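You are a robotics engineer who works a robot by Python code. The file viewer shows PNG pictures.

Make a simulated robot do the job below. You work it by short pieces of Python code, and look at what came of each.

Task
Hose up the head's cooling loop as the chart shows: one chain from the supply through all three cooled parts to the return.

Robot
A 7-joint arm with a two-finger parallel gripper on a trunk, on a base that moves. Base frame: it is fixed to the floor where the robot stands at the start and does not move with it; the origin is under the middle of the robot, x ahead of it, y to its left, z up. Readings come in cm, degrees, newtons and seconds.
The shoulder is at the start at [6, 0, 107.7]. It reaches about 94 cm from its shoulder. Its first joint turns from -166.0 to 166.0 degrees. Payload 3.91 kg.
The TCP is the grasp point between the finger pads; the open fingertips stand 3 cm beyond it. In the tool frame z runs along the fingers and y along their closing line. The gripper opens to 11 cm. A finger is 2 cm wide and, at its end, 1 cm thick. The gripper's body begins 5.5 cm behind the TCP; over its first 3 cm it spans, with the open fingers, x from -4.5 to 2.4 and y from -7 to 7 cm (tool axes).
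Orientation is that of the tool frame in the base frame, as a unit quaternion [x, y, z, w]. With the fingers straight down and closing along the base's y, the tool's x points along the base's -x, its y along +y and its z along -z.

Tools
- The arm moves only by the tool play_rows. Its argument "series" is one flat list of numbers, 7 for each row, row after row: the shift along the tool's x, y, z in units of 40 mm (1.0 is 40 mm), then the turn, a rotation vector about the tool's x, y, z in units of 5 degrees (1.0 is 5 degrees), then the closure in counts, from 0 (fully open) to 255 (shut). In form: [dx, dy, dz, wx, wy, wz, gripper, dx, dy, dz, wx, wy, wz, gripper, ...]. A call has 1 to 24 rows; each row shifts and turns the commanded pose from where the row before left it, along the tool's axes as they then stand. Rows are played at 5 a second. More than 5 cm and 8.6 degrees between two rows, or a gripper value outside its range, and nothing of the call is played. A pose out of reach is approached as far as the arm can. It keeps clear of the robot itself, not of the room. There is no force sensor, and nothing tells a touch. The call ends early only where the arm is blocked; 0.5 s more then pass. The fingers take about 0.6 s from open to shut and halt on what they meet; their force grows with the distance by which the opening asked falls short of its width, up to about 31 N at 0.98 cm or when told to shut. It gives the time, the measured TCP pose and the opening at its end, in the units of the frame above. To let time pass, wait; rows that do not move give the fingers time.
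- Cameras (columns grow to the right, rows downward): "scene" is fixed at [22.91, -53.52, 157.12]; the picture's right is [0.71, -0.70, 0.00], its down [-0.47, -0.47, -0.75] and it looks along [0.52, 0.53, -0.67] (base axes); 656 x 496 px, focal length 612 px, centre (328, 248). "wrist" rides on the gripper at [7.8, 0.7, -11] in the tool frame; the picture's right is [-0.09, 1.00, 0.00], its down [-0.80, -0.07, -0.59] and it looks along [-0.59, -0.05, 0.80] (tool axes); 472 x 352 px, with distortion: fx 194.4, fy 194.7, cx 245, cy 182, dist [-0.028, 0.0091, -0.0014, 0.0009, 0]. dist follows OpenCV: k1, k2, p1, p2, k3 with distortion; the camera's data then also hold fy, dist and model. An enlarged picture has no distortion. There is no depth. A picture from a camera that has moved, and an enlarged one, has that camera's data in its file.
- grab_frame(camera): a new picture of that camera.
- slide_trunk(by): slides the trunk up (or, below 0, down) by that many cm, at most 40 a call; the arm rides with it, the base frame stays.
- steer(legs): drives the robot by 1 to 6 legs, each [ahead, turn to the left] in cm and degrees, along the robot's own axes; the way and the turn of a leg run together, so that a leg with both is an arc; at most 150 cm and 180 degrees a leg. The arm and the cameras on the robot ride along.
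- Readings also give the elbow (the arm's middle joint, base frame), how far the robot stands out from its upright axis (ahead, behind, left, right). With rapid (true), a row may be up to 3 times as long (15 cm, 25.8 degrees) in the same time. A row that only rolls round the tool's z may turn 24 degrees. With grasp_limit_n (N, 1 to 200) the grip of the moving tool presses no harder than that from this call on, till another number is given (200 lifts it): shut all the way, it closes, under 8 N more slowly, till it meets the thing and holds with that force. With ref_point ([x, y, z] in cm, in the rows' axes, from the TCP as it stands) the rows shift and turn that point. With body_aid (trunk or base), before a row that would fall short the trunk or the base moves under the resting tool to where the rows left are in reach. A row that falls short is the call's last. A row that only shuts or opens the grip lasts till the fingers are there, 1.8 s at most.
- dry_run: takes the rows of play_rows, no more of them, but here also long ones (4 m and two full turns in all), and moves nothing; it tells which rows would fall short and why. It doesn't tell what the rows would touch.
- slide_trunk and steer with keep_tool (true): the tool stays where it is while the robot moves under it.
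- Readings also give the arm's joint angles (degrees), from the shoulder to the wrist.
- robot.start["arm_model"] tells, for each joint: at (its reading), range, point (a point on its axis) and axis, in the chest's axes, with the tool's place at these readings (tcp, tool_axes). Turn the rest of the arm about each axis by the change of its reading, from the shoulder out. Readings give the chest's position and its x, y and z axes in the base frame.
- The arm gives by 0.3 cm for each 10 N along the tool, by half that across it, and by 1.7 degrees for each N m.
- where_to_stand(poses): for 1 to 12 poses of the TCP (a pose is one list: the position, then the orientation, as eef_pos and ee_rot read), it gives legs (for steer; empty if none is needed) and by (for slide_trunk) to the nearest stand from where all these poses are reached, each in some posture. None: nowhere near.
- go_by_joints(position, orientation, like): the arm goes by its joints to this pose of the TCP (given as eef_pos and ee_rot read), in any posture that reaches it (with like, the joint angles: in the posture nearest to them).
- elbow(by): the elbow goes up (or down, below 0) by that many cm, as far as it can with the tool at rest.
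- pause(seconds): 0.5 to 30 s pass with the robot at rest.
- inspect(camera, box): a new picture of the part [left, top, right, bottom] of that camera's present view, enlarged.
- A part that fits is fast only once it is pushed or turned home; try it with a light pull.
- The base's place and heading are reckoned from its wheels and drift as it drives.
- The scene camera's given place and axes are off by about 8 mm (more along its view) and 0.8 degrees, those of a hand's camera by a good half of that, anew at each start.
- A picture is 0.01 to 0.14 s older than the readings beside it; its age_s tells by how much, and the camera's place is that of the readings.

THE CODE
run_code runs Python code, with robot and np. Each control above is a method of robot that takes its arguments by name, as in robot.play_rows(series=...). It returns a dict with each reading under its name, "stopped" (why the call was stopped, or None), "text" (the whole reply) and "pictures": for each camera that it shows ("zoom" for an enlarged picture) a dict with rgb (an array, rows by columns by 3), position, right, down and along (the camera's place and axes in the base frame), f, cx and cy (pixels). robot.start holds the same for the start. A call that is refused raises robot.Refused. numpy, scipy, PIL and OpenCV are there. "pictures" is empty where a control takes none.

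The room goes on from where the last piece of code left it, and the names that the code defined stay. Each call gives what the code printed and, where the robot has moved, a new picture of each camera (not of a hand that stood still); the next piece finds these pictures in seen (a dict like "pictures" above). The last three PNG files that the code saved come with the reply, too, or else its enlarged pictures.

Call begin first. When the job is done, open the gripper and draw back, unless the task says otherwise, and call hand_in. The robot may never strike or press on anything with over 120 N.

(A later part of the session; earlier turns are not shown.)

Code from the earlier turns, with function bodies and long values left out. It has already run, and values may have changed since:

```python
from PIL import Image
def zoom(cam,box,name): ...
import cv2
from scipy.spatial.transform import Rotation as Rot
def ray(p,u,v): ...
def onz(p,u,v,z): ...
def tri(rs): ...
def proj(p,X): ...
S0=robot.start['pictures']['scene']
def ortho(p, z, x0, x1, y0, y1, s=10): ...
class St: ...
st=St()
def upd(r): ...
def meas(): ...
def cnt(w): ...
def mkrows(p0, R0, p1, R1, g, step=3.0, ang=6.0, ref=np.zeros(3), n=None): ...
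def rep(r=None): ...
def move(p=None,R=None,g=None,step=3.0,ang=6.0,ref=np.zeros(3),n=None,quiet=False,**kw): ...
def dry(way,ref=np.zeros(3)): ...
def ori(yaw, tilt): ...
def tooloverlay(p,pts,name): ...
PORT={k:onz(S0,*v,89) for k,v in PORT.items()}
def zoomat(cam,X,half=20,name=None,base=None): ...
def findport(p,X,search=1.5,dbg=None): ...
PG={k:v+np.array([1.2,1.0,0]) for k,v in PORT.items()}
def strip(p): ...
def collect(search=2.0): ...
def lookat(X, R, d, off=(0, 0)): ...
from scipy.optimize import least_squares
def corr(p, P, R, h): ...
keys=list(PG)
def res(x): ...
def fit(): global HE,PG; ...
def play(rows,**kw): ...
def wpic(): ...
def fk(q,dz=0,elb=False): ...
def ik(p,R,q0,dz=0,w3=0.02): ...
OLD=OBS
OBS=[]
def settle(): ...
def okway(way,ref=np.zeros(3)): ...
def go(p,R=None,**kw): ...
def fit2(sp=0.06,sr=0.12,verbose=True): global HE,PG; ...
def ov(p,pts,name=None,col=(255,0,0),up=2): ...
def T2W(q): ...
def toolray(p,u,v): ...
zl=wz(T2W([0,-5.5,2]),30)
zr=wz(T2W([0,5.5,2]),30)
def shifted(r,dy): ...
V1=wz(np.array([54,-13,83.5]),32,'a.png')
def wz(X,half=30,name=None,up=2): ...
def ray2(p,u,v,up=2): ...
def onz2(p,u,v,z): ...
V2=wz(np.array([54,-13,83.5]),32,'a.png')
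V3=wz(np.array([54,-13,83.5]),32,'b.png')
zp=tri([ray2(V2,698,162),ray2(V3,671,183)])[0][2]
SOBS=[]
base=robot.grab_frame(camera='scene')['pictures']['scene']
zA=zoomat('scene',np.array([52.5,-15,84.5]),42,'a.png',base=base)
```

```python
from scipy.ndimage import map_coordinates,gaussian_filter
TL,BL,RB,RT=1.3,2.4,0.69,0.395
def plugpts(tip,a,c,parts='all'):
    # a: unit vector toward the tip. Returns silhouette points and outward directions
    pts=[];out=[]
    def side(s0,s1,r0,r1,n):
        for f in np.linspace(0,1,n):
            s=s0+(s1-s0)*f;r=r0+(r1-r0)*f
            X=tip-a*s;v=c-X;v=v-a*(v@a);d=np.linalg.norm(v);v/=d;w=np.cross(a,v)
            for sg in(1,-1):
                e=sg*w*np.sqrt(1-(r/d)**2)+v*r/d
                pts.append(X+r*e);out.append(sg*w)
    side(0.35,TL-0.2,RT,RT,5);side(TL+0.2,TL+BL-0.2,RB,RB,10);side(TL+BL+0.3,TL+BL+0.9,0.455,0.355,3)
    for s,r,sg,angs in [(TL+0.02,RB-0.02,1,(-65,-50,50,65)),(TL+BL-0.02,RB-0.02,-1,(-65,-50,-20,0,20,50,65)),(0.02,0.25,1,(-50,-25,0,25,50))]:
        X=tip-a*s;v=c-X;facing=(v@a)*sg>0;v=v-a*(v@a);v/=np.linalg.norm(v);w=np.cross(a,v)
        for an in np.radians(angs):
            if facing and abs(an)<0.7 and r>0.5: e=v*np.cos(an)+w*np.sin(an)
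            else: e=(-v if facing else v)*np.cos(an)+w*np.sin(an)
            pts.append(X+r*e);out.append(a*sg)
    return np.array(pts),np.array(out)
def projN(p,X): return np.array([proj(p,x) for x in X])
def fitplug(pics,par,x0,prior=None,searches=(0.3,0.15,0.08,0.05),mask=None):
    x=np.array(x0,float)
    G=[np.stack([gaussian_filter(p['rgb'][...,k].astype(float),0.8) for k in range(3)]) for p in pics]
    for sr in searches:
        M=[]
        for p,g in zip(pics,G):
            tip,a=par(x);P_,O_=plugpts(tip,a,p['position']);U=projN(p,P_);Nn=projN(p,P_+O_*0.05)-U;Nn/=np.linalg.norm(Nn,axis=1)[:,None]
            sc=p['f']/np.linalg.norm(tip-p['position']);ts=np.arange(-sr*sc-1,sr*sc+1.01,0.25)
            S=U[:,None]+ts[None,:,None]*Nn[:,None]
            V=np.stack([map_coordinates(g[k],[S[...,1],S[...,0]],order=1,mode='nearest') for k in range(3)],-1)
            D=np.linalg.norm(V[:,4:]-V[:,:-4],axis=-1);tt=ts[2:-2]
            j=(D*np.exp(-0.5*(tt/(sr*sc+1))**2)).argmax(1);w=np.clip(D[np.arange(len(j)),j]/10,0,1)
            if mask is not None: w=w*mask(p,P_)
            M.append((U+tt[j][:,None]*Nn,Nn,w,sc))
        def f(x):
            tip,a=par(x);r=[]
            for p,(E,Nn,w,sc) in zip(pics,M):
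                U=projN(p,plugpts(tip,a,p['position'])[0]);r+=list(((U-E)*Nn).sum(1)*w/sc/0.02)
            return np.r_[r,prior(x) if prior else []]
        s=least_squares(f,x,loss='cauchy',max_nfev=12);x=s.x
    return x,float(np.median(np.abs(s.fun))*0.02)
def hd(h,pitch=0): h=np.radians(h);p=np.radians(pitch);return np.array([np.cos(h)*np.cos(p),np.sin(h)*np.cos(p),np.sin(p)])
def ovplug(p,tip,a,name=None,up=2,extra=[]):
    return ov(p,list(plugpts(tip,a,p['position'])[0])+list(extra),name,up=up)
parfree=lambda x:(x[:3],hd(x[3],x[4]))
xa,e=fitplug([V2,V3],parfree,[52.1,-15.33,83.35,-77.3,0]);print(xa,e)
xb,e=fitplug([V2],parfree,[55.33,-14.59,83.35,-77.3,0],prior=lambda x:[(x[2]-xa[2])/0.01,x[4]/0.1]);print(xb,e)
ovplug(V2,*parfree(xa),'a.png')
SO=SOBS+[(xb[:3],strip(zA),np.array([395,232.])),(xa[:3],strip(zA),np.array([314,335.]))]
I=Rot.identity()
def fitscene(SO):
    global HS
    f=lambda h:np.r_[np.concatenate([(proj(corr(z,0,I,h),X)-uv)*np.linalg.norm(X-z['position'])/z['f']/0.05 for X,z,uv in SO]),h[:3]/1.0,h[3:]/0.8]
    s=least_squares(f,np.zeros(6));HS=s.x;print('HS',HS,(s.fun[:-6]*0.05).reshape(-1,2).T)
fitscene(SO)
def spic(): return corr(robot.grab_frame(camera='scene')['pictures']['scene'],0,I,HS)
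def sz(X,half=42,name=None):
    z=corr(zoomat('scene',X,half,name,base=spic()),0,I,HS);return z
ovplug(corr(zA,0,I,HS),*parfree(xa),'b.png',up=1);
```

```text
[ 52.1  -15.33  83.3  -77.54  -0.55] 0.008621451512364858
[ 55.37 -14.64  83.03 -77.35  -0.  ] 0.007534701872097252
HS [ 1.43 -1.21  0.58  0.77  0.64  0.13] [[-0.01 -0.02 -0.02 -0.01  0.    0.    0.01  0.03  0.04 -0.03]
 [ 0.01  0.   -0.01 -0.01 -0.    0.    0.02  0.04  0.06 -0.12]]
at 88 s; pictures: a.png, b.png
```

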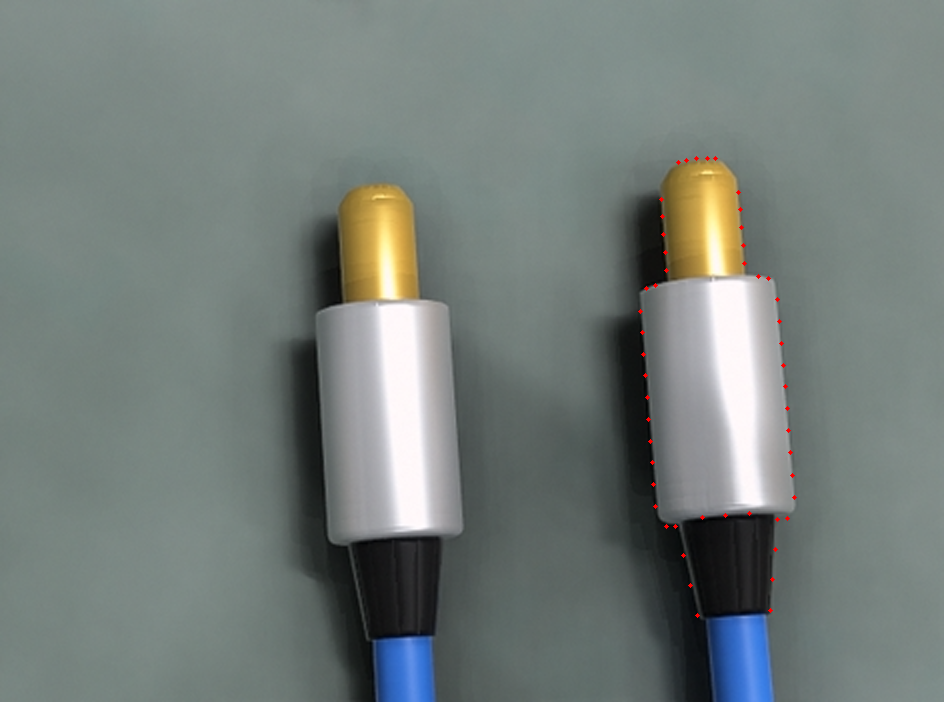

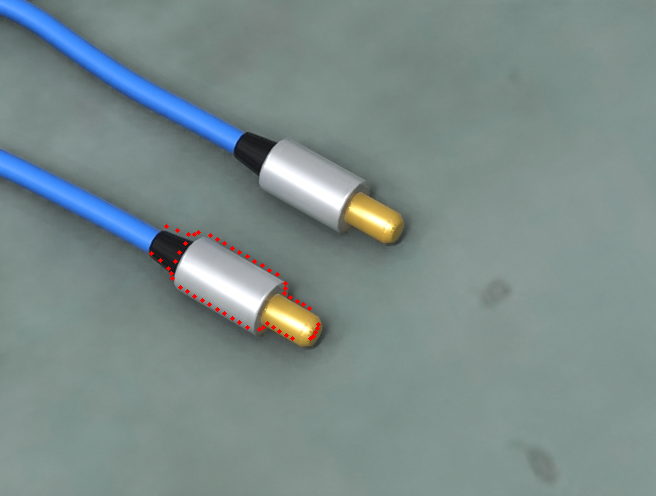

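```python
def fitplug(pics,par,x0,prior=None,searches=(0.3,0.15,0.08,0.05),mask=None):
    x=np.array(x0,float)
    G=[np.stack([gaussian_filter(p['rgb'][...,k].astype(float),0.8) for k in range(3)]) for p in pics]
    for sr in searches:
        M=[]
        for p,g in zip(pics,G):
            tip,a=par(x);P_,O_=plugpts(tip,a,p['position']);U=projN(p,P_);Nn=projN(p,P_+O_*0.05)-U;Nn/=np.linalg.norm(Nn,axis=1)[:,None]
            sc=p['f']/np.linalg.norm(tip-p['position']);ts=np.arange(-sr*sc-1,sr*sc+1.01,0.25)
            S=U[:,None]+ts[None,:,None]*Nn[:,None]
            V=np.stack([map_coordinates(g[k],[S[...,1],S[...,0]],order=1,mode='nearest') for k in range(3)],-1)
            D=np.linalg.norm(V[:,4:]-V[:,:-4],axis=-1);tt=ts[2:-2]
            j=(D*np.exp(-0.5*(tt/(sr*sc+1))**2)).argmax(1);w=np.clip(D[np.arange(len(j)),j]/10,0,1)
            if mask is not None: w=w*mask(p,P_)
            M.append((U+tt[j][:,None]*Nn,Nn,w,sc))
        sg=max(0.02,sr/4)
        def f(x):
            tip,a=par(x);r=[]
            for p,(E,Nn,w,sc) in zip(pics,M):
                U=projN(p,plugpts(tip,a,p['position'])[0]);r+=list(((U-E)*Nn).sum(1)*w/sc/sg)
            r=np.array(r);r=np.sign(r)*np.sqrt(np.log1p(r*r))
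            return np.r_[r,prior(x) if prior else []]
        s=least_squares(f,x,max_nfev=12);x=s.x
    return x,float(np.median(np.abs(s.fun))*0.02)
go([46,-17,90],ori(102.5,-45),g=cnt(3.0))
go([46,-17,86.2],step=1.5)
for z in np.arange(85.9,84.5,-0.15):
    move([46,-17,z],quiet=True);settle();p,R=meas()
    print(round(z,2),p,p-st.p,np.degrees((R*st.R.inv()).as_rotvec()))
    if p[2]-z>0.33: break
move([46,-17,88])
```

```text
t 90.0 p [ 45.93 -17.27  89.98] err [-0.07 -0.27 -0.02] rerr [0.04 0.12 0.29] open 2.96 q [-38.7, -31.5, -40.1, 123.4, -64.5, 69.6, -99.9] elb [8.3, 3.46, 105.45] stop None
t 90.9 p [ 46.14 -17.17  86.12] err [ 0.14 -0.17 -0.08] rerr [0.07 0.09 0.21] open 2.96 q [-37.8, -30.2, -42.0, 128.8, -67.1, 64.4, -95.0] elb [8.91, 4.0, 105.93] stop None
85.9 [ 46.14 -17.25  85.87] [ 0.14 -0.25 -0.03] [0.04 0.12 0.29]
85.75 [ 46.13 -17.12  85.71] [ 0.13 -0.12 -0.04] [0.04 0.12 0.29]
85.6 [ 46.14 -17.17  85.6 ] [ 0.14 -0.17  0.  ] [0.04 0.12 0.29]
85.45 [ 45.99 -16.99  85.46] [-0.01  0.01  0.01] [0.04 0.12 0.29]
85.3 [ 46.02 -17.01  85.23] [ 0.02 -0.01 -0.07] [0.04 0.12 0.29]
85.15 [ 45.95 -16.98  85.22] [-0.05  0.02  0.07] [0.04 0.12 0.29]
85.0 [ 46.   -17.07  84.86] [ 0.   -0.07 -0.14] [0.04 0.12 0.29]
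84.85 [ 46.   -17.06  84.79] [ 0.   -0.06 -0.06] [-0.    0.07  0.39]
84.7 [ 45.99 -17.05  84.78] [-0.01 -0.05  0.08] [-0.2  -0.08  0.1 ]
84.55 [ 45.99 -17.04  84.78] [-0.01 -0.04  0.23] [-0.36 -0.03  0.24]
t 101.7 p [ 45.98 -16.9   87.96] err [-0.02  0.1  -0.04] rerr [0.08 0.03 0.06] open 2.96 q [-38.1, -31.1, -40.5, 126.5, -65.6, 67.3, -97.2] elb [8.56, 3.94, 105.84] stop None
at 102 s; pictures: scene, wrist
```

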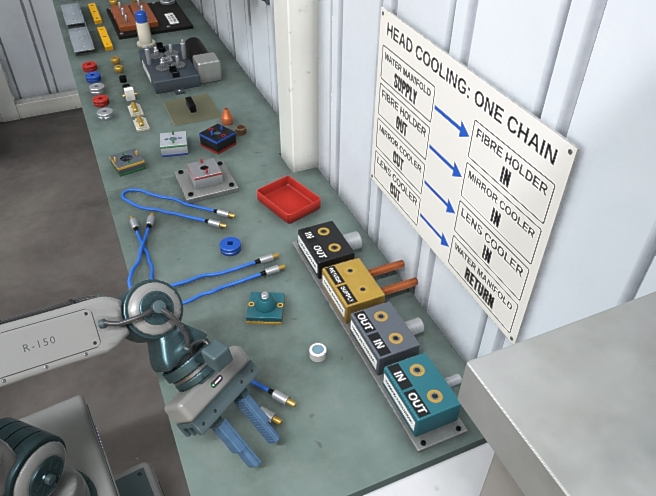

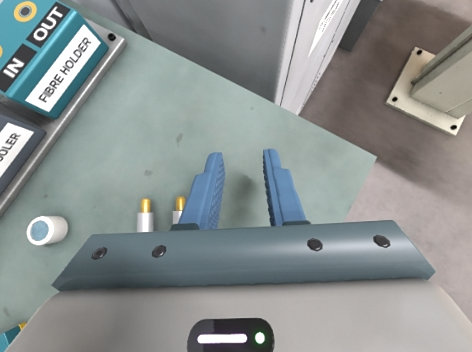

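```python
ZP=83.02;ZG=84.93;SG=4.25;YO=0.22
parflat=lambda x:(np.array([x[0],x[1],ZP]),hd(x[2]))
def graspose(x,dz=0,back=0,tilt=45):
    R=ori(x[2]+180,-tilt);t=hd(x[2])
    p=np.array([x[0],x[1],ZG+dz])-t*(SG+back)-R.apply([0,YO,0])
    return p,R
def refine(x,name='a.png',searches=(0.4,0.2,0.1,0.05)):
    settle();tip,a=parflat(x)
    z=wz(tip-a*2.2,36)
    x2,e=fitplug([z],parflat,x,searches=searches);ovplug(z,*parflat(x2),name)
    print('plug',x2,'shift',x2-np.array(x),'e',round(e,3));return x2
x=np.array([55.37,-14.64,-77.35])
go([46,-17,89])
go(*graspose(x,3.5,1.5),g=cnt(2.3))
x=refine(x)
```

```text
t 102.3 p [ 45.87 -17.16  88.94] err [-0.13 -0.16 -0.06] rerr [-0.01  0.15  0.18] open 2.96 q [-38.1, -31.1, -40.2, 125.1, -65.0, 68.1, -98.5] elb [8.56, 3.94, 105.84] stop None
t 103.6 p [54.37 -9.   88.36] err [ 0.04 -0.02 -0.07] rerr [-0.01  0.09 -0.12] open 2.25 q [-44.3, -17.7, -35.4, 120.9, -57.9, 69.1, -88.1] elb [16.76, 6.82, 108.56] stop None
plug [ 55.2  -14.71 -77.22] shift [-0.17 -0.07  0.13] e 0.008
at 104 s; pictures: scene, wrist, a.png
```

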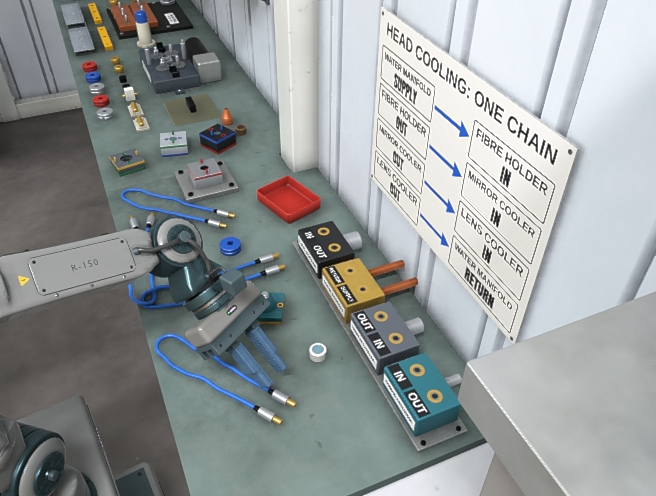

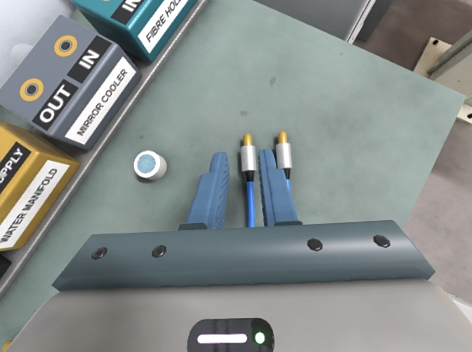

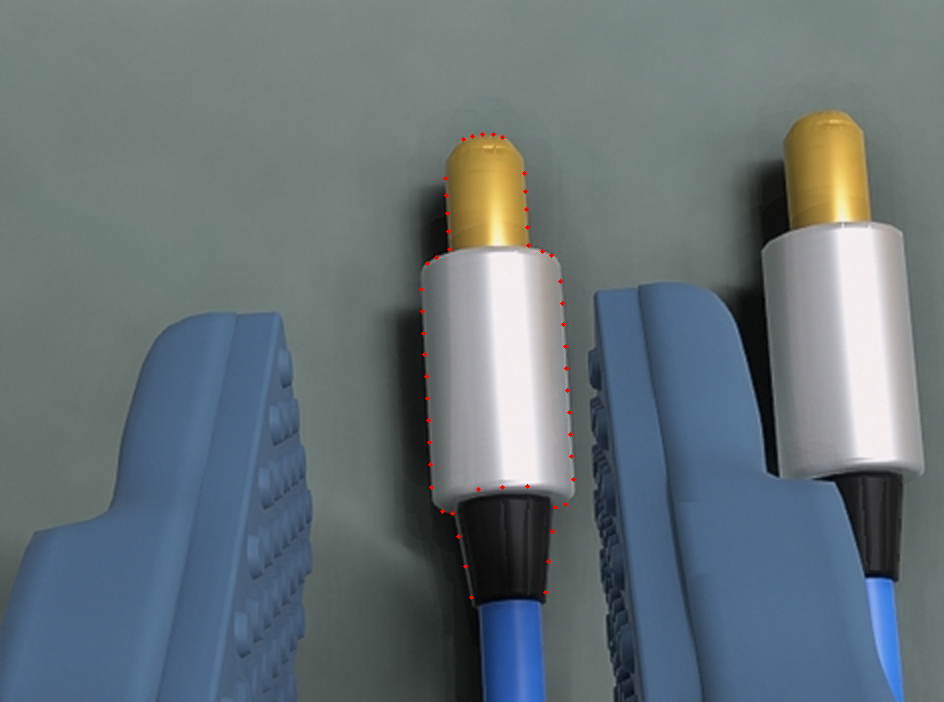

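```python
go(*graspose(x,1.5),step=1.5)
go(*graspose(x,0),step=0.75)
x2=refine(x)
P,R=meas();tip,a=parflat(x2);print('tip in tool',R.inv().apply(tip-P),R.inv().apply(a))
sz(tip,42,'b.png');
```

```text
t 104.8 p [ 54.53 -10.6   86.41] err [ 0.06 -0.09 -0.02] rerr [-0.01  0.15 -0.1 ] open 2.25 q [-43.3, -16.4, -38.0, 122.7, -59.1, 64.5, -87.7] elb [17.17, 7.22, 108.94] stop None
t 105.6 p [ 54.46 -10.66  84.91] err [-0.01 -0.15 -0.02] rerr [-0.04  0.12 -0.17] open 2.25 q [-42.8, -15.6, -38.5, 124.8, -60.0, 62.2, -85.8] elb [17.47, 7.32, 109.26] stop None
plug [ 55.23 -14.67 -77.27] shift [ 0.03  0.04 -0.05] e 0.005
tip in tool [1.54 0.12 4.24] [ 0.71 -0.    0.71]
at 106 s; pictures: scene, wrist, a.png, b.png
```

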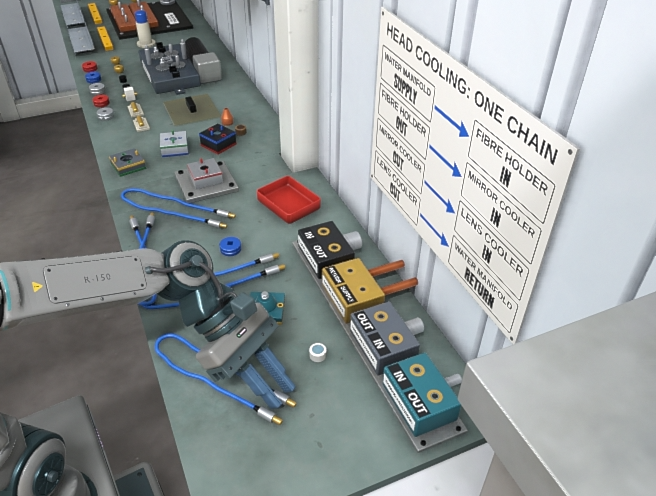

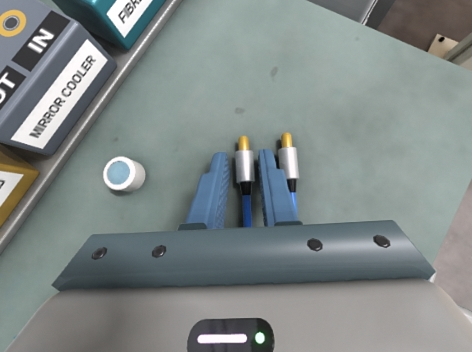

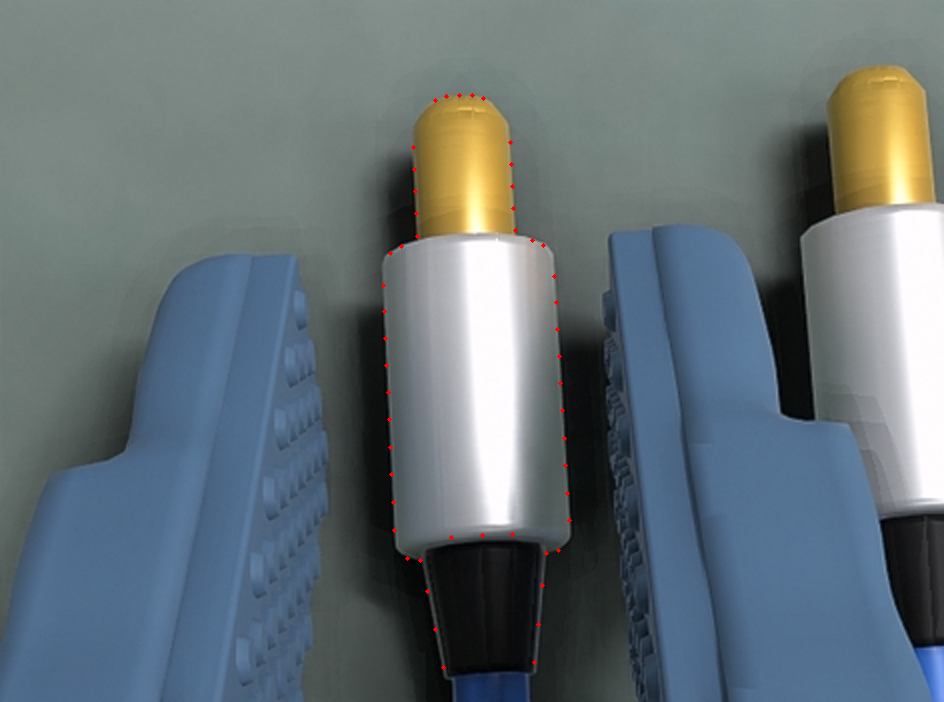

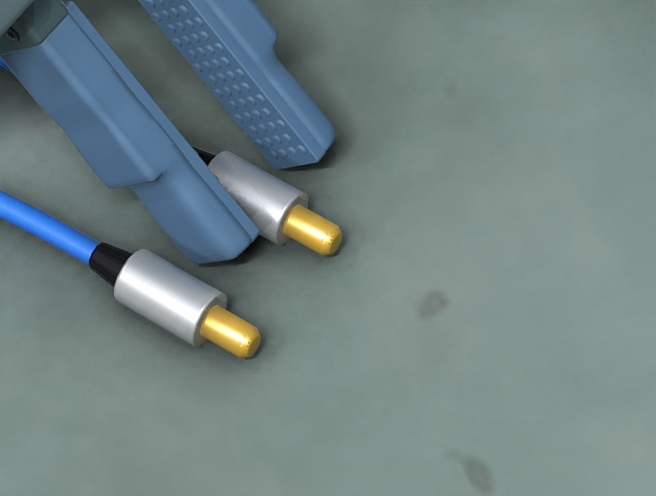

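```python
move(st.p-hd(x[2])*0.15)
move(g=255)
def inhand(x0,name='a.png',scene=False,searches=(0.3,0.15,0.08,0.05),sp=0.03):
    # x0: tip (3, tool), pitch from tool z toward tool x (deg), side angle (deg)
    settle();P,R=meas()
    def ax(x): return np.array([np.sin(np.radians(x[3]))*np.cos(np.radians(x[4])),np.sin(np.radians(x[4])),np.cos(np.radians(x[3]))*np.cos(np.radians(x[4]))])
    par=lambda x:(P+R.apply(x[:3]),R.apply(ax(x)))
    x0=np.array(x0,float);tip,a=par(x0)
    z=wz(tip-a*1.8,32)
    def perp(x): return (x[:3]-3.0*ax(x))@np.array([-.707,0,.707])
    x,e=fitplug([z],par,x0,prior=lambda x:[(perp(x)-perp(x0))/sp,(x[3]-x0[3])/2.0],searches=searches)
    ovplug(z,*par(x),name);print('inhand',x,'perp',round(perp(x),2),'e',round(e,3))
    st.tip=x[:3].copy();st.ax=ax(x);st.ih=x
    return x
move(st.p+[0,0,2.5],step=1.0)
ih=inhand([1.65,0.22,4.35,45,0])
sz(T2W(st.tip),42,'b.png');
```

```text
t 106.5 p [ 54.57 -10.51  84.87] err [ 0.13 -0.14 -0.06] rerr [-0.01  0.15 -0.1 ] open 2.25 q [-42.8, -15.7, -38.2, 124.8, -59.9, 62.4, -85.7] elb [17.47, 7.32, 109.26] stop None
t 107.1 p [ 54.57 -10.5   84.85] err [ 0.13 -0.13 -0.08] rerr [-0.01  0.15 -0.1 ] open 1.22 q [-42.8, -15.7, -38.2, 124.8, -59.9, 62.4, -85.7] elb [17.47, 7.32, 109.26] stop None
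t 108.1 p [ 54.5  -10.46  87.37] err [ 0.06 -0.09 -0.06] rerr [-0.01  0.15 -0.1 ] open 1.21 q [-42.8, -17.0, -37.0, 121.5, -58.4, 65.9, -89.1] elb [16.62, 7.04, 108.97] stop None
inhand [ 1.75  0.06  4.27 47.39  0.28] perp 1.91 e 0.009
at 109 s; pictures: scene, wrist, a.png, b.png
```

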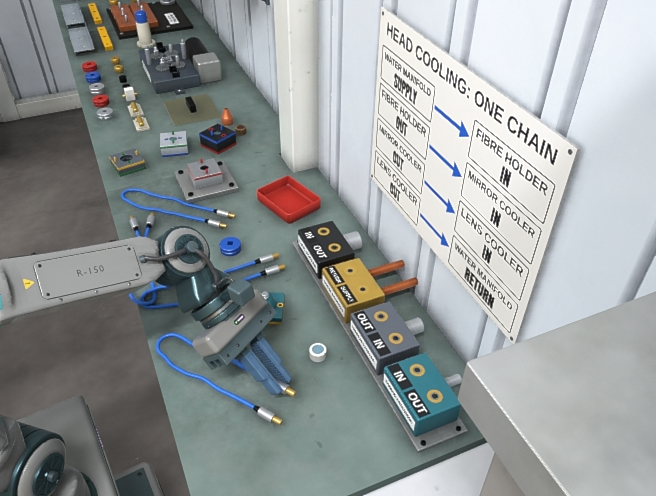

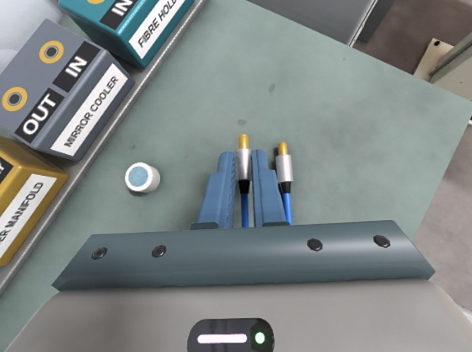

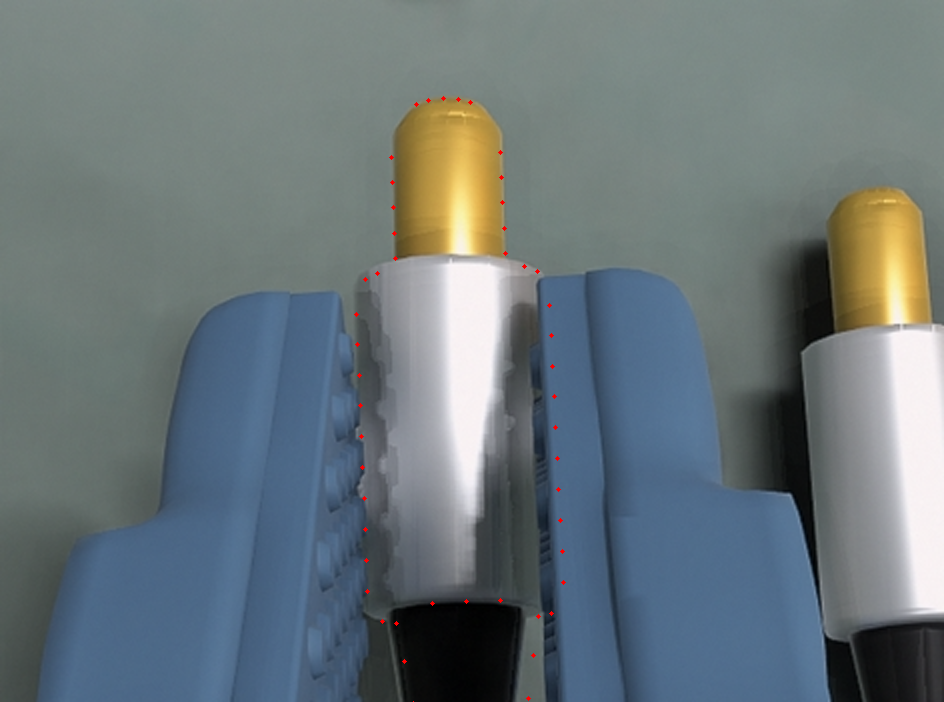

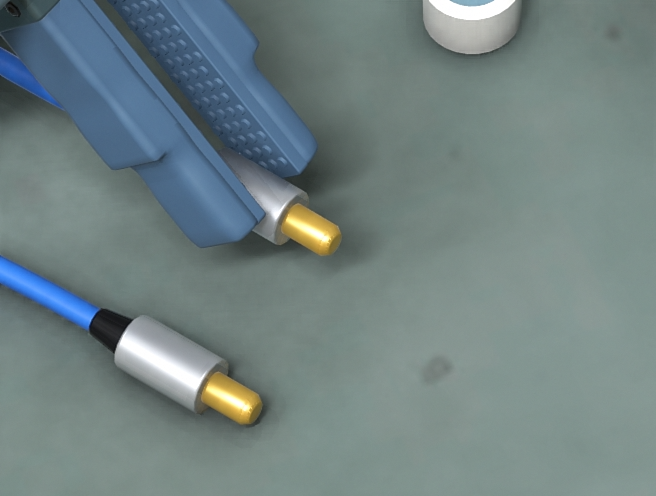

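```python
np.set_printoptions(precision=3)
seenv=set()
for k,P,R,z,uv in OBS:
    if tuple(P) in seenv: continue
    seenv.add(tuple(P))
    print(R.inv().apply(z['position']-P),R.inv().apply(z['right']),R.inv().apply(z['along']))
r=robot.grab_frame(camera='wrist');z=r['pictures']['wrist'];P,R=meas()
print(R.inv().apply(z['position']-P),R.inv().apply(z['right']),R.inv().apply(z['along']));print(r['text'],st.r['eef_pos'],st.r['ee_rot'])
w=wpic()
for q in [[1,0,2.68],[1,.22,2.68],[1.7,0,4.3],[1.7,0.22,4.3]]: print(q,proj(w,T2W(q)))
np.set_printoptions(precision=2)
```

```text
[  7.745   0.658 -11.096] [-0.089  0.996  0.001] [-0.592 -0.054  0.804]
[  7.677   0.583 -10.976] [-0.088  0.996 -0.001] [-0.594 -0.052  0.803]
[  7.728   0.653 -11.025] [-0.089  0.996 -0.   ] [-0.59  -0.052  0.806]
[  7.78    0.609 -11.021] [-0.089  0.996 -0.   ] [-0.593 -0.053  0.803]
[  7.821   0.497 -10.961] [-0.085  0.996  0.001] [-0.593 -0.051  0.804]
[  7.768   0.643 -11.153] [-0.088  0.996  0.   ] [-0.593 -0.053  0.804]
[  7.948   0.779 -11.091] [-0.088  0.996  0.002] [-0.593 -0.054  0.803]
[  7.856   0.653 -11.082] [-0.087  0.996  0.001] [-0.592 -0.052  0.804]
[  7.903   0.669 -11.16 ] [-0.088  0.996  0.001] [-0.594 -0.053  0.803]
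[  8.035   0.732 -10.919] [-0.087  0.996  0.   ] [-0.593 -0.052  0.804]
[  7.687   0.902 -10.99 ] [-0.088  0.996  0.003] [-0.592 -0.055  0.804]
[  7.919   0.671 -11.085] [-0.088  0.996  0.002] [-0.592 -0.054  0.804]
taken [54.51, -10.47, 87.36] [0.722, -0.577, 0.298, 0.24]
[1, 0, 2.68] [242.497 152.665]
[1, 0.22, 2.68] [245.429 152.477]
[1.7, 0, 4.3] [242.088 135.234]
[1.7, 0.22, 4.3] [244.847 135.046]
at 109 s; pictures: none, as the robot has not moved
```

```python
views={}
for old,O in [(0,OBS),(1,OLD)]:
    for k,P,R,z,uv in O: views.setdefault(tuple(P),(old,P,R,z,[]))[4].append((k,z,uv))
def camR(z): return Rot.from_matrix(np.array([z['right'],z['down'],z['along']]).T)
CP0=np.mean([R.inv().apply(z['position']-P) for _,P,R,z,_ in views.values()],0)
CR0=Rot.concatenate([R.inv()*camR(z) for _,P,R,z,_ in views.values()]).mean()
print(CP0,CR0.as_matrix().T)
def avgpose(P,R,z):
    R2=camR(z)*CR0.inv();Ra=Rot.concatenate([R,R2]).mean()
    return (P+z['position']-Ra.apply(CP0))/2,Ra
def setcam(z,P,R,h):
    q=dict(z);M=(R*Rot.from_rotvec(np.radians(h[3:]))*CR0).as_matrix()
    q['position']=P+R.apply(CP0+h[:3]);q['right'],q['down'],q['along']=M.T
    return q
VW=[(old,)+avgpose(P,R,z)+(o,) for old,P,R,z,o in views.values()]
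FING=[(zl,(250,88),1,-5.5),(zr,(250,81),1,5.5),(zl,(293,208),-1,-5.5),(zr,(230,212),-1,5.5)]
def f(x):
    h=x[:6];c=x[6:9];an=x[9];T=x[10:14];fw,fz=x[14:16];V=x[16:].reshape(-1,6);r=[]
    X={k:c+hd(an)*d for k,d in zip(keys,[19.2,14.4,8.0,3.2,-3.2,-8.0,-14.4,-19.2])}
    for i,(old,P,R,o) in enumerate(VW):
        q0=setcam(o[0][1],P+V[i,:3],Rot.from_rotvec(np.radians(V[i,3:]))*R,h)
        for k,z,uv in o:
            q=dict(q0);q.update(f=z['f'],cx=z['cx'],cy=z['cy']);Y=X[k]
            if old: Y=Y+T[:3]+np.radians(T[3])*np.cross([0,0,1],Y-[75,-10,0])
            r+=list((proj(q,Y)-uv)*np.linalg.norm(Y-q['position'])/q['f']/0.015)
    for z,uv,sx,y in FING:
        q=setcam(z,np.zeros(3),I,h);r+=list((proj(q,[sx*fw,y,fz])-uv)*16/q['f']/0.03)
    f.X=X
    return np.r_[r,h[:3]/0.5,h[3:]/0.5,T/1.0,(V[:,:3]/0.05).ravel(),(V[:,3:]/0.07).ravel()]
s=least_squares(f,np.r_[HE,75,-11.3,87.2,69.1,np.zeros(4),1,2.7,np.zeros(6*len(VW))],max_nfev=8)
f(s.x);print(s.x[:16],np.sqrt(np.mean(s.fun**2)),np.sqrt(np.diag(np.linalg.inv(s.jac.T@s.jac)))[:10]);print(s.x[16:].reshape(-1,6).std(0))
HE=s.x[:6];PG=f.X;ROWANG=s.x[9]
for k in keys: print(k,PG[k])
```

```text
[  7.77   0.65 -11.04] [[-0.09  1.    0.  ]
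 [-0.8  -0.07 -0.59]
 [-0.59 -0.05  0.8 ]]
[ -0.18   0.06   0.78   0.05   0.37  -0.8   74.98 -11.36  87.08  68.97   0.16   0.19   0.     0.17   0.97   2.76] 0.5184930375225849 [0.03 0.02 0.05 0.04 0.07 0.05 0.02 0.02 0.04 0.06]
[0.04 0.04 0.04 0.03 0.03 0.03]
LI [81.87  6.56 87.08]
LO [80.15  2.08 87.08]
RE [77.85 -3.89 87.08]
SU [76.13 -8.37 87.08]
MO [ 73.84 -14.34  87.08]
MI [ 72.11 -18.82  87.08]
FI [ 69.82 -24.8   87.08]
FO [ 68.09 -29.28  87.08]
at 109 s; pictures: none, as the robot has not moved
```

```python
def wpic():
    z=robot.grab_frame(camera='wrist')['pictures']['wrist'];st.Pe,st.Re=avgpose(*meas(),z)
    return setcam(z,st.Pe,st.Re,HE)
def wz(X,half=30,name=None,up=2):
    b=wpic();z=setcam(zoomat('wrist',X,half,None,base=b),st.Pe,st.Re,HE)
    if name: Image.fromarray(cv2.resize(z['rgb'],None,fx=up,fy=up,interpolation=cv2.INTER_CUBIC)).save(name)
    return z
def T2W(q): return st.Pe+st.Re.apply(q)
def axf(x): return np.array([np.sin(np.radians(x[3]))*np.cos(np.radians(x[4])),np.sin(np.radians(x[4])),np.cos(np.radians(x[3]))*np.cos(np.radians(x[4]))])
def inhand(x0,name='a.png',searches=(0.25,0.12,0.06,0.04),sp=0.05,spitch=2.0):
    settle();wpic();P,R=st.Pe,st.Re
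    par=lambda x:(P+R.apply(x[:3]),R.apply(axf(x)))
    x0=np.array(x0,float);tip,a=par(x0)
    z=wz(tip-a*2.0,34)
    def perp(x): return (x[:3]-3.0*axf(x))@np.array([-.707,0,.707])
    def mask(p,P_):
        m=np.ones(len(P_));m[10:30]=0;m[11:30:2]=0;return m
    x,e=fitplug([z],par,x0,prior=lambda x:[(perp(x)-perp(x0))/sp,(x[3]-x0[3])/spitch],searches=searches,mask=mask)
    ovplug(z,*par(x),name);print('inhand',x,'perp',round(perp(x),2),'s',round(x[:3]@axf(x),2))
    st.tip=x[:3].copy();st.ax=axf(x);st.ih=x
    return x
ih=inhand([1.65,0.0,4.35,45,0],sp=0.3)
SO=[(PG[k],z,uv) for k,(X,z,uv) in zip(keys,SOBS)]+[(np.array([55.25,-14.67,82.95]),strip(zA),np.array([395,232.]))]
fitscene(SO)
zs=sz(T2W(st.tip),42);ovplug(zs,T2W(st.tip),st.Re.apply(st.ax),'b.png');
```

```text
inhand [ 1.57  0.09  4.39 47.02  1.84] perp 2.1 s 4.15
HS [ 0.13 -0.55  0.82  0.15 -0.04 -0.09] [[-0.   -0.   -0.    0.    0.01  0.01  0.    0.   -0.01]
 [-0.01 -0.    0.01  0.02  0.    0.   -0.   -0.   -0.01]]
at 109 s; pictures: scene, wrist, a.png, b.png
```

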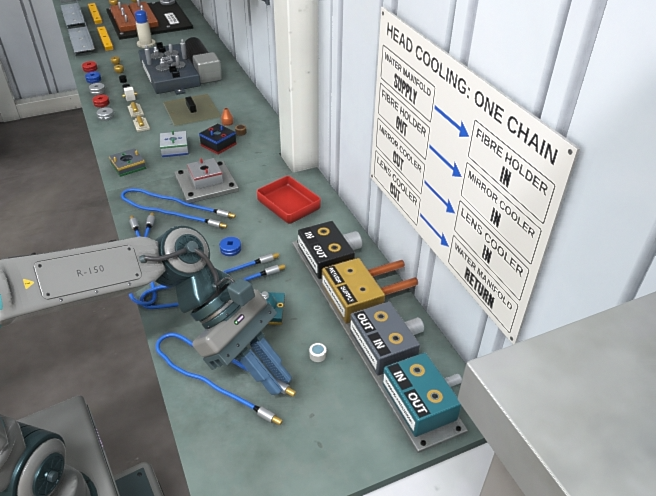

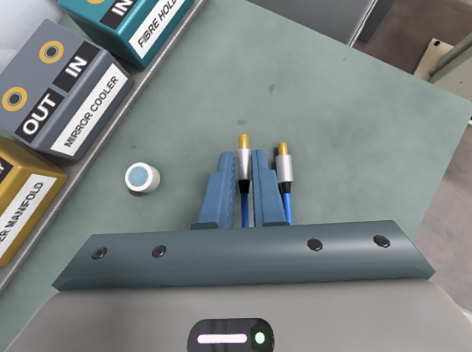

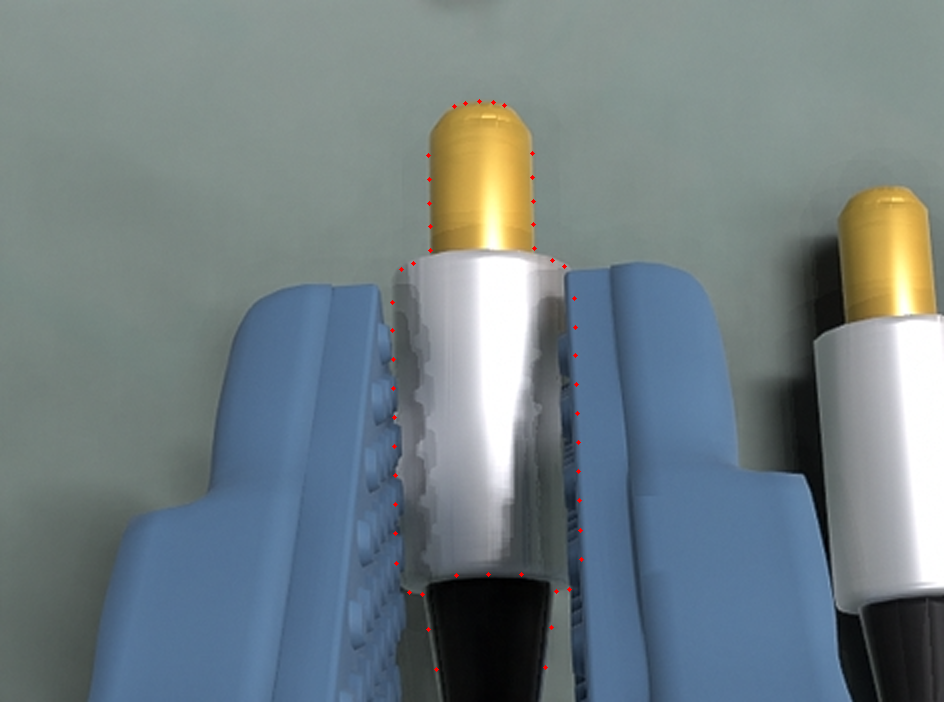

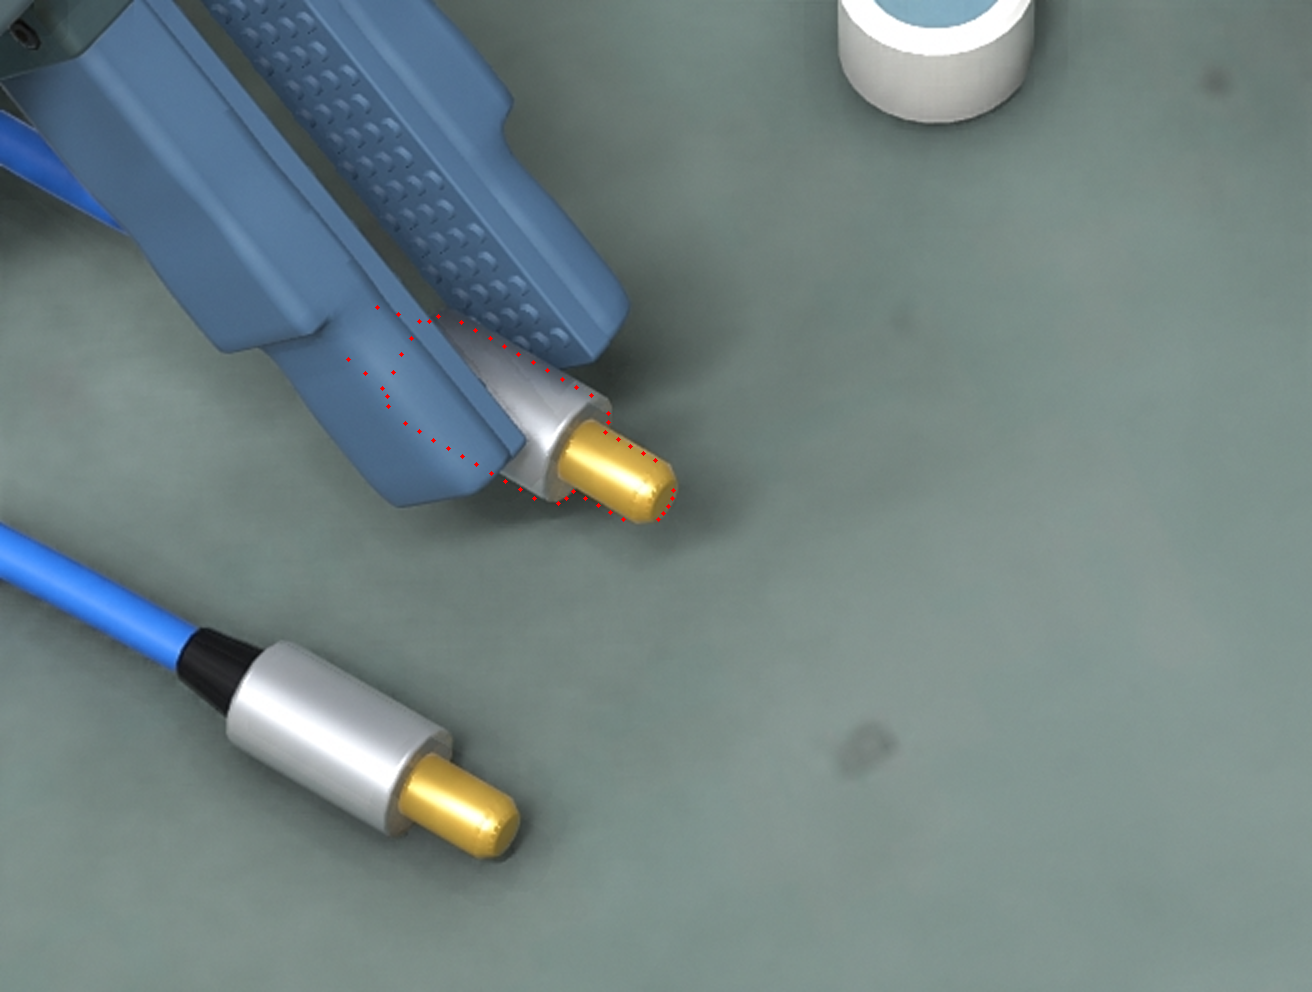

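```python
def insR(yaw):
    R0=ori(yaw,45);a=R0.apply(st.ax)
    c=np.cross(a,[0,0,-1]);return Rot.from_rotvec(c/ (np.linalg.norm(c)+1e-12)*np.arcsin(np.linalg.norm(c)))*R0
def slerp(Ra,Rb,f): return Ra*Rot.from_rotvec((Ra.inv()*Rb).as_rotvec()*f)
Ri=insR(-25);print(np.degrees((st.R.inv()*Ri).as_rotvec()))
go([55,-13,95],step=2)
Rh=slerp(st.R,Ri,0.5)
go([58,-19,95],Rh,step=2,ang=5)
sz(np.array([56,-10,88]),110,'a.png');
```

```text
[  3.46 -46.24 135.46]
t 110.7 p [ 55.07 -12.96  94.99] err [ 0.07  0.04 -0.01] rerr [-0.01  0.15 -0.1 ] open 1.21 q [-44.2, -16.9, -39.7, 108.4, -54.9, 72.0, -101.1] elb [17.05, 6.88, 108.96] stop None
t 114.2 p [ 58.07 -19.01  95.03] err [ 0.07 -0.01  0.03] rerr [-0.05 -0.13  0.13] open 1.21 q [-41.6, -6.6, -61.1, 94.6, -15.3, 59.4, -70.6] elb [22.16, 8.88, 109.52] stop None
at 114 s; pictures: scene, wrist, a.png
```

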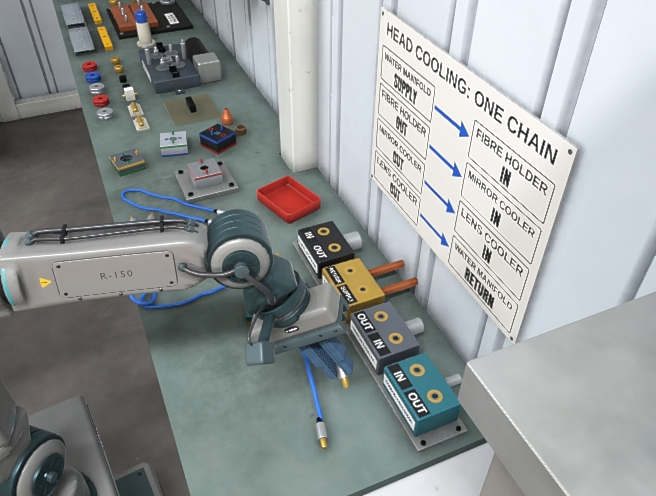

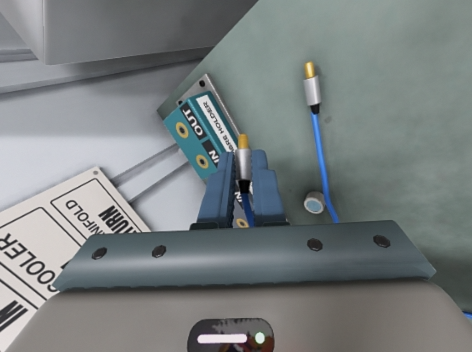

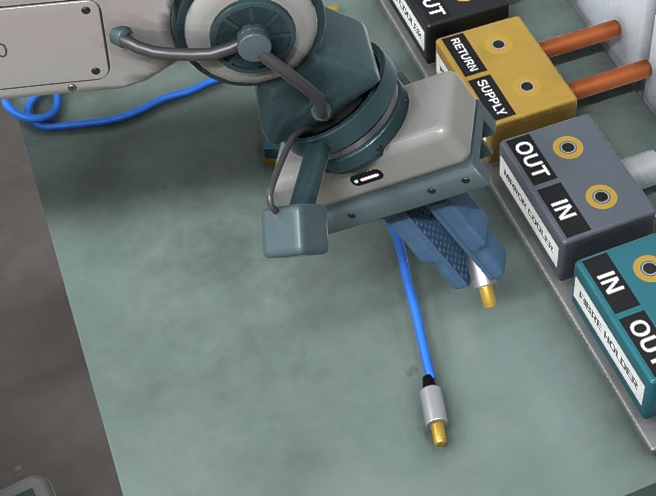

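```python
w=wpic()
Sc=corr(S0,0,I,HS)
print('lens start',onz(Sc,317,350,84),'now',onz(w,314,205,84))
print('free tip',onz(w,309,62,83),'rear',onz(w,315,112,83),'hose',onz(w,330,205,83))
z=wz(onz(w,314,205,84),50,'a.png')
zz=sz(np.array([60,0,90]),90,'b.png')
```

```text
lens start [ 63.9  -10.31  84.  ] now [ 63.79 -10.37  84.  ]
free tip [ 53.54 -22.46  83.  ] rear [ 56.2  -18.82  83.  ] hose [62.75 -8.93 83.  ]
at 115 s; pictures: a.png, b.png
```

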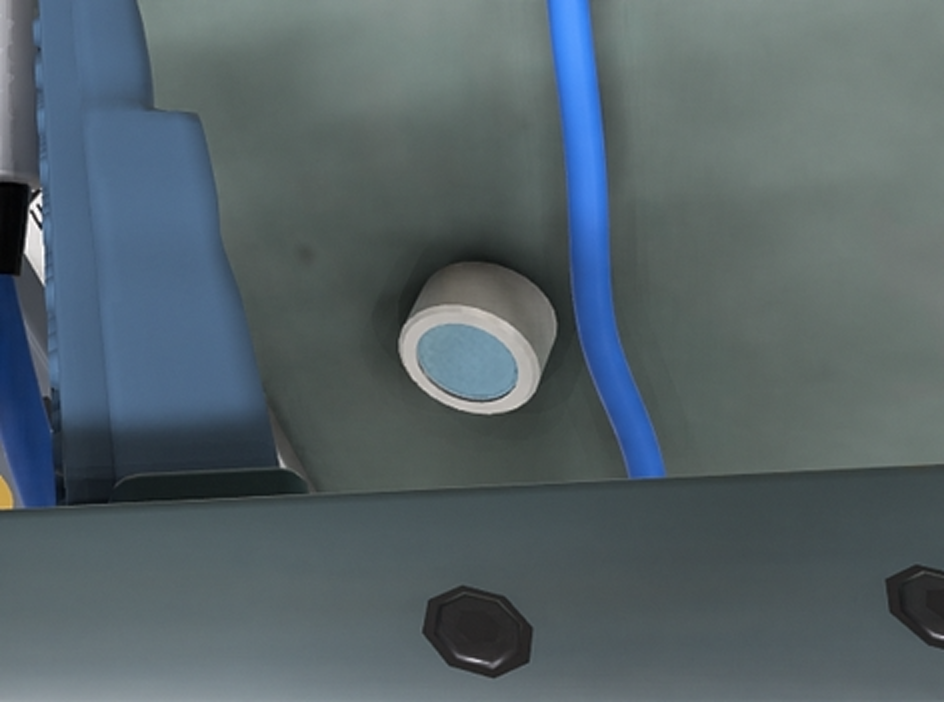

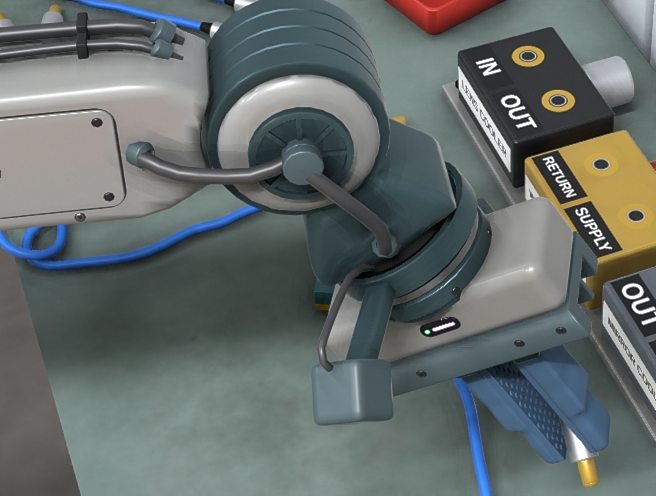

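```python
go([55,-19,103],step=1.5)
settle()
sz(np.array([58,-10,93]),130,'a.png');
```

```text
t 117.0 p [ 54.8  -18.94 102.93] err [-0.2   0.06 -0.07] rerr [-0.19 -0.06  0.09] open 1.21 q [-40.3, -9.3, -58.5, 82.7, -16.6, 72.7, -73.3] elb [20.62, 8.27, 109.3] stop None
at 118 s; pictures: scene, wrist, a.png
```

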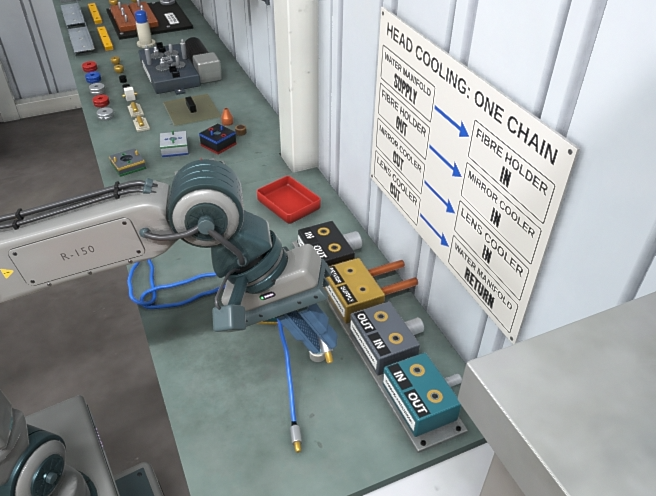

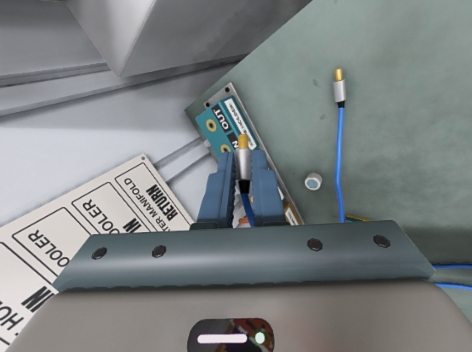

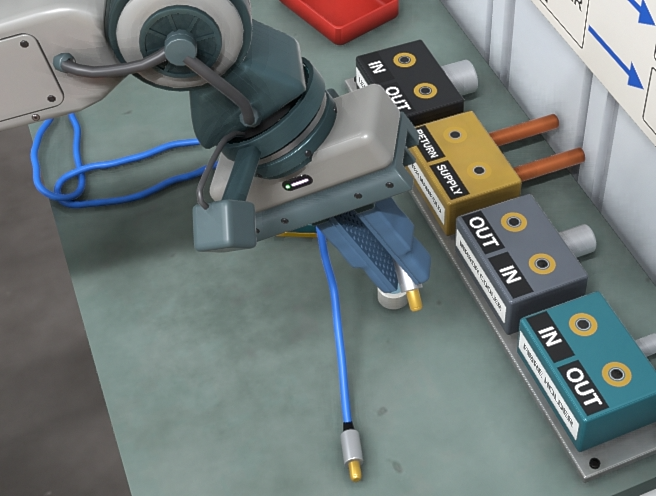

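```python
R3=slerp(st.R,Ri,0.5)
go([56,-21,102],R3,step=1.5,ang=4);settle()
sz(np.array([60,-15,93]),130,'a.png');
go([57,-23,101],Ri,step=1.5,ang=4);settle()
sz(np.array([60,-15,93]),130,'b.png');
```

```text
t 120.4 p [ 56.02 -21.05 101.91] err [ 0.02 -0.05 -0.09] rerr [-0.26 -0.13  0.28] open 1.22 q [-38.5, -9.9, -63.2, 85.6, -3.2, 62.9, -50.0] elb [20.18, 7.77, 109.62] stop None
t 123.3 p [ 57.08 -23.07 100.95] err [ 0.08 -0.07 -0.05] rerr [-0.43 -0.11  0.27] open 1.22 q [-31.9, -11.5, -60.5, 92.7, 6.2, 48.0, -25.3] elb [18.61, 8.08, 109.18] stop None
at 124 s; pictures: scene, wrist, a.png, b.png
```

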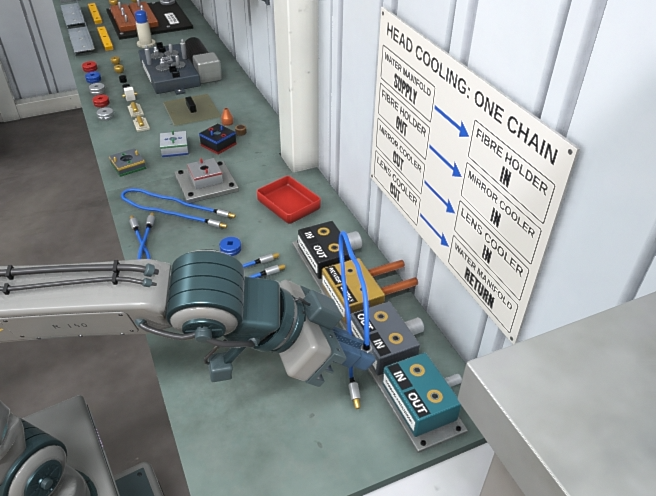

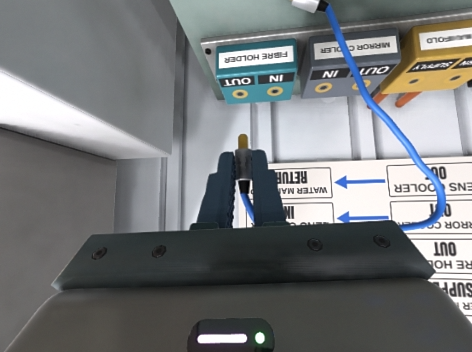

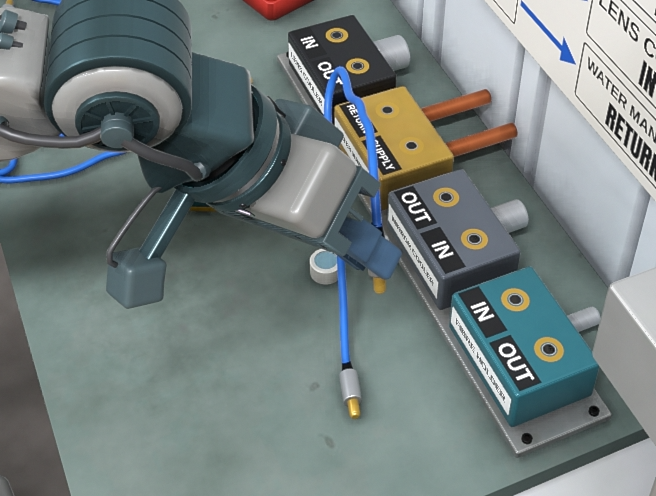

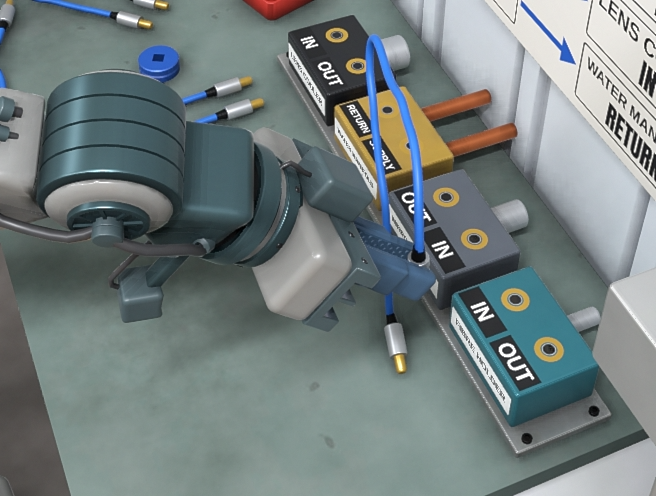

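```python
w=wpic();sc=spic()
print('rear of free plug',tri([ray(w,327,7),ray(sc,353,380)]))
print('apex',tri([ray(w,441,195),ray(sc,344,232)]))
ih=inhand(st.ih,sp=0.1)
zs=sz(T2W(st.tip)+[0,0,-3],55);ovplug(zs,T2W(st.tip),st.Re.apply(st.ax),'b.png');
```

```text
rear of free plug (array([ 64.32, -17.56,  83.27]), [0.15, 0.15])
apex (array([ 71.56,  -8.48, 101.83]), [0.21, 0.21])
inhand [ 1.53  0.06  4.49 44.83  1.24] perp 2.08 s 4.27
at 126 s; pictures: scene, wrist, a.png, b.png
```

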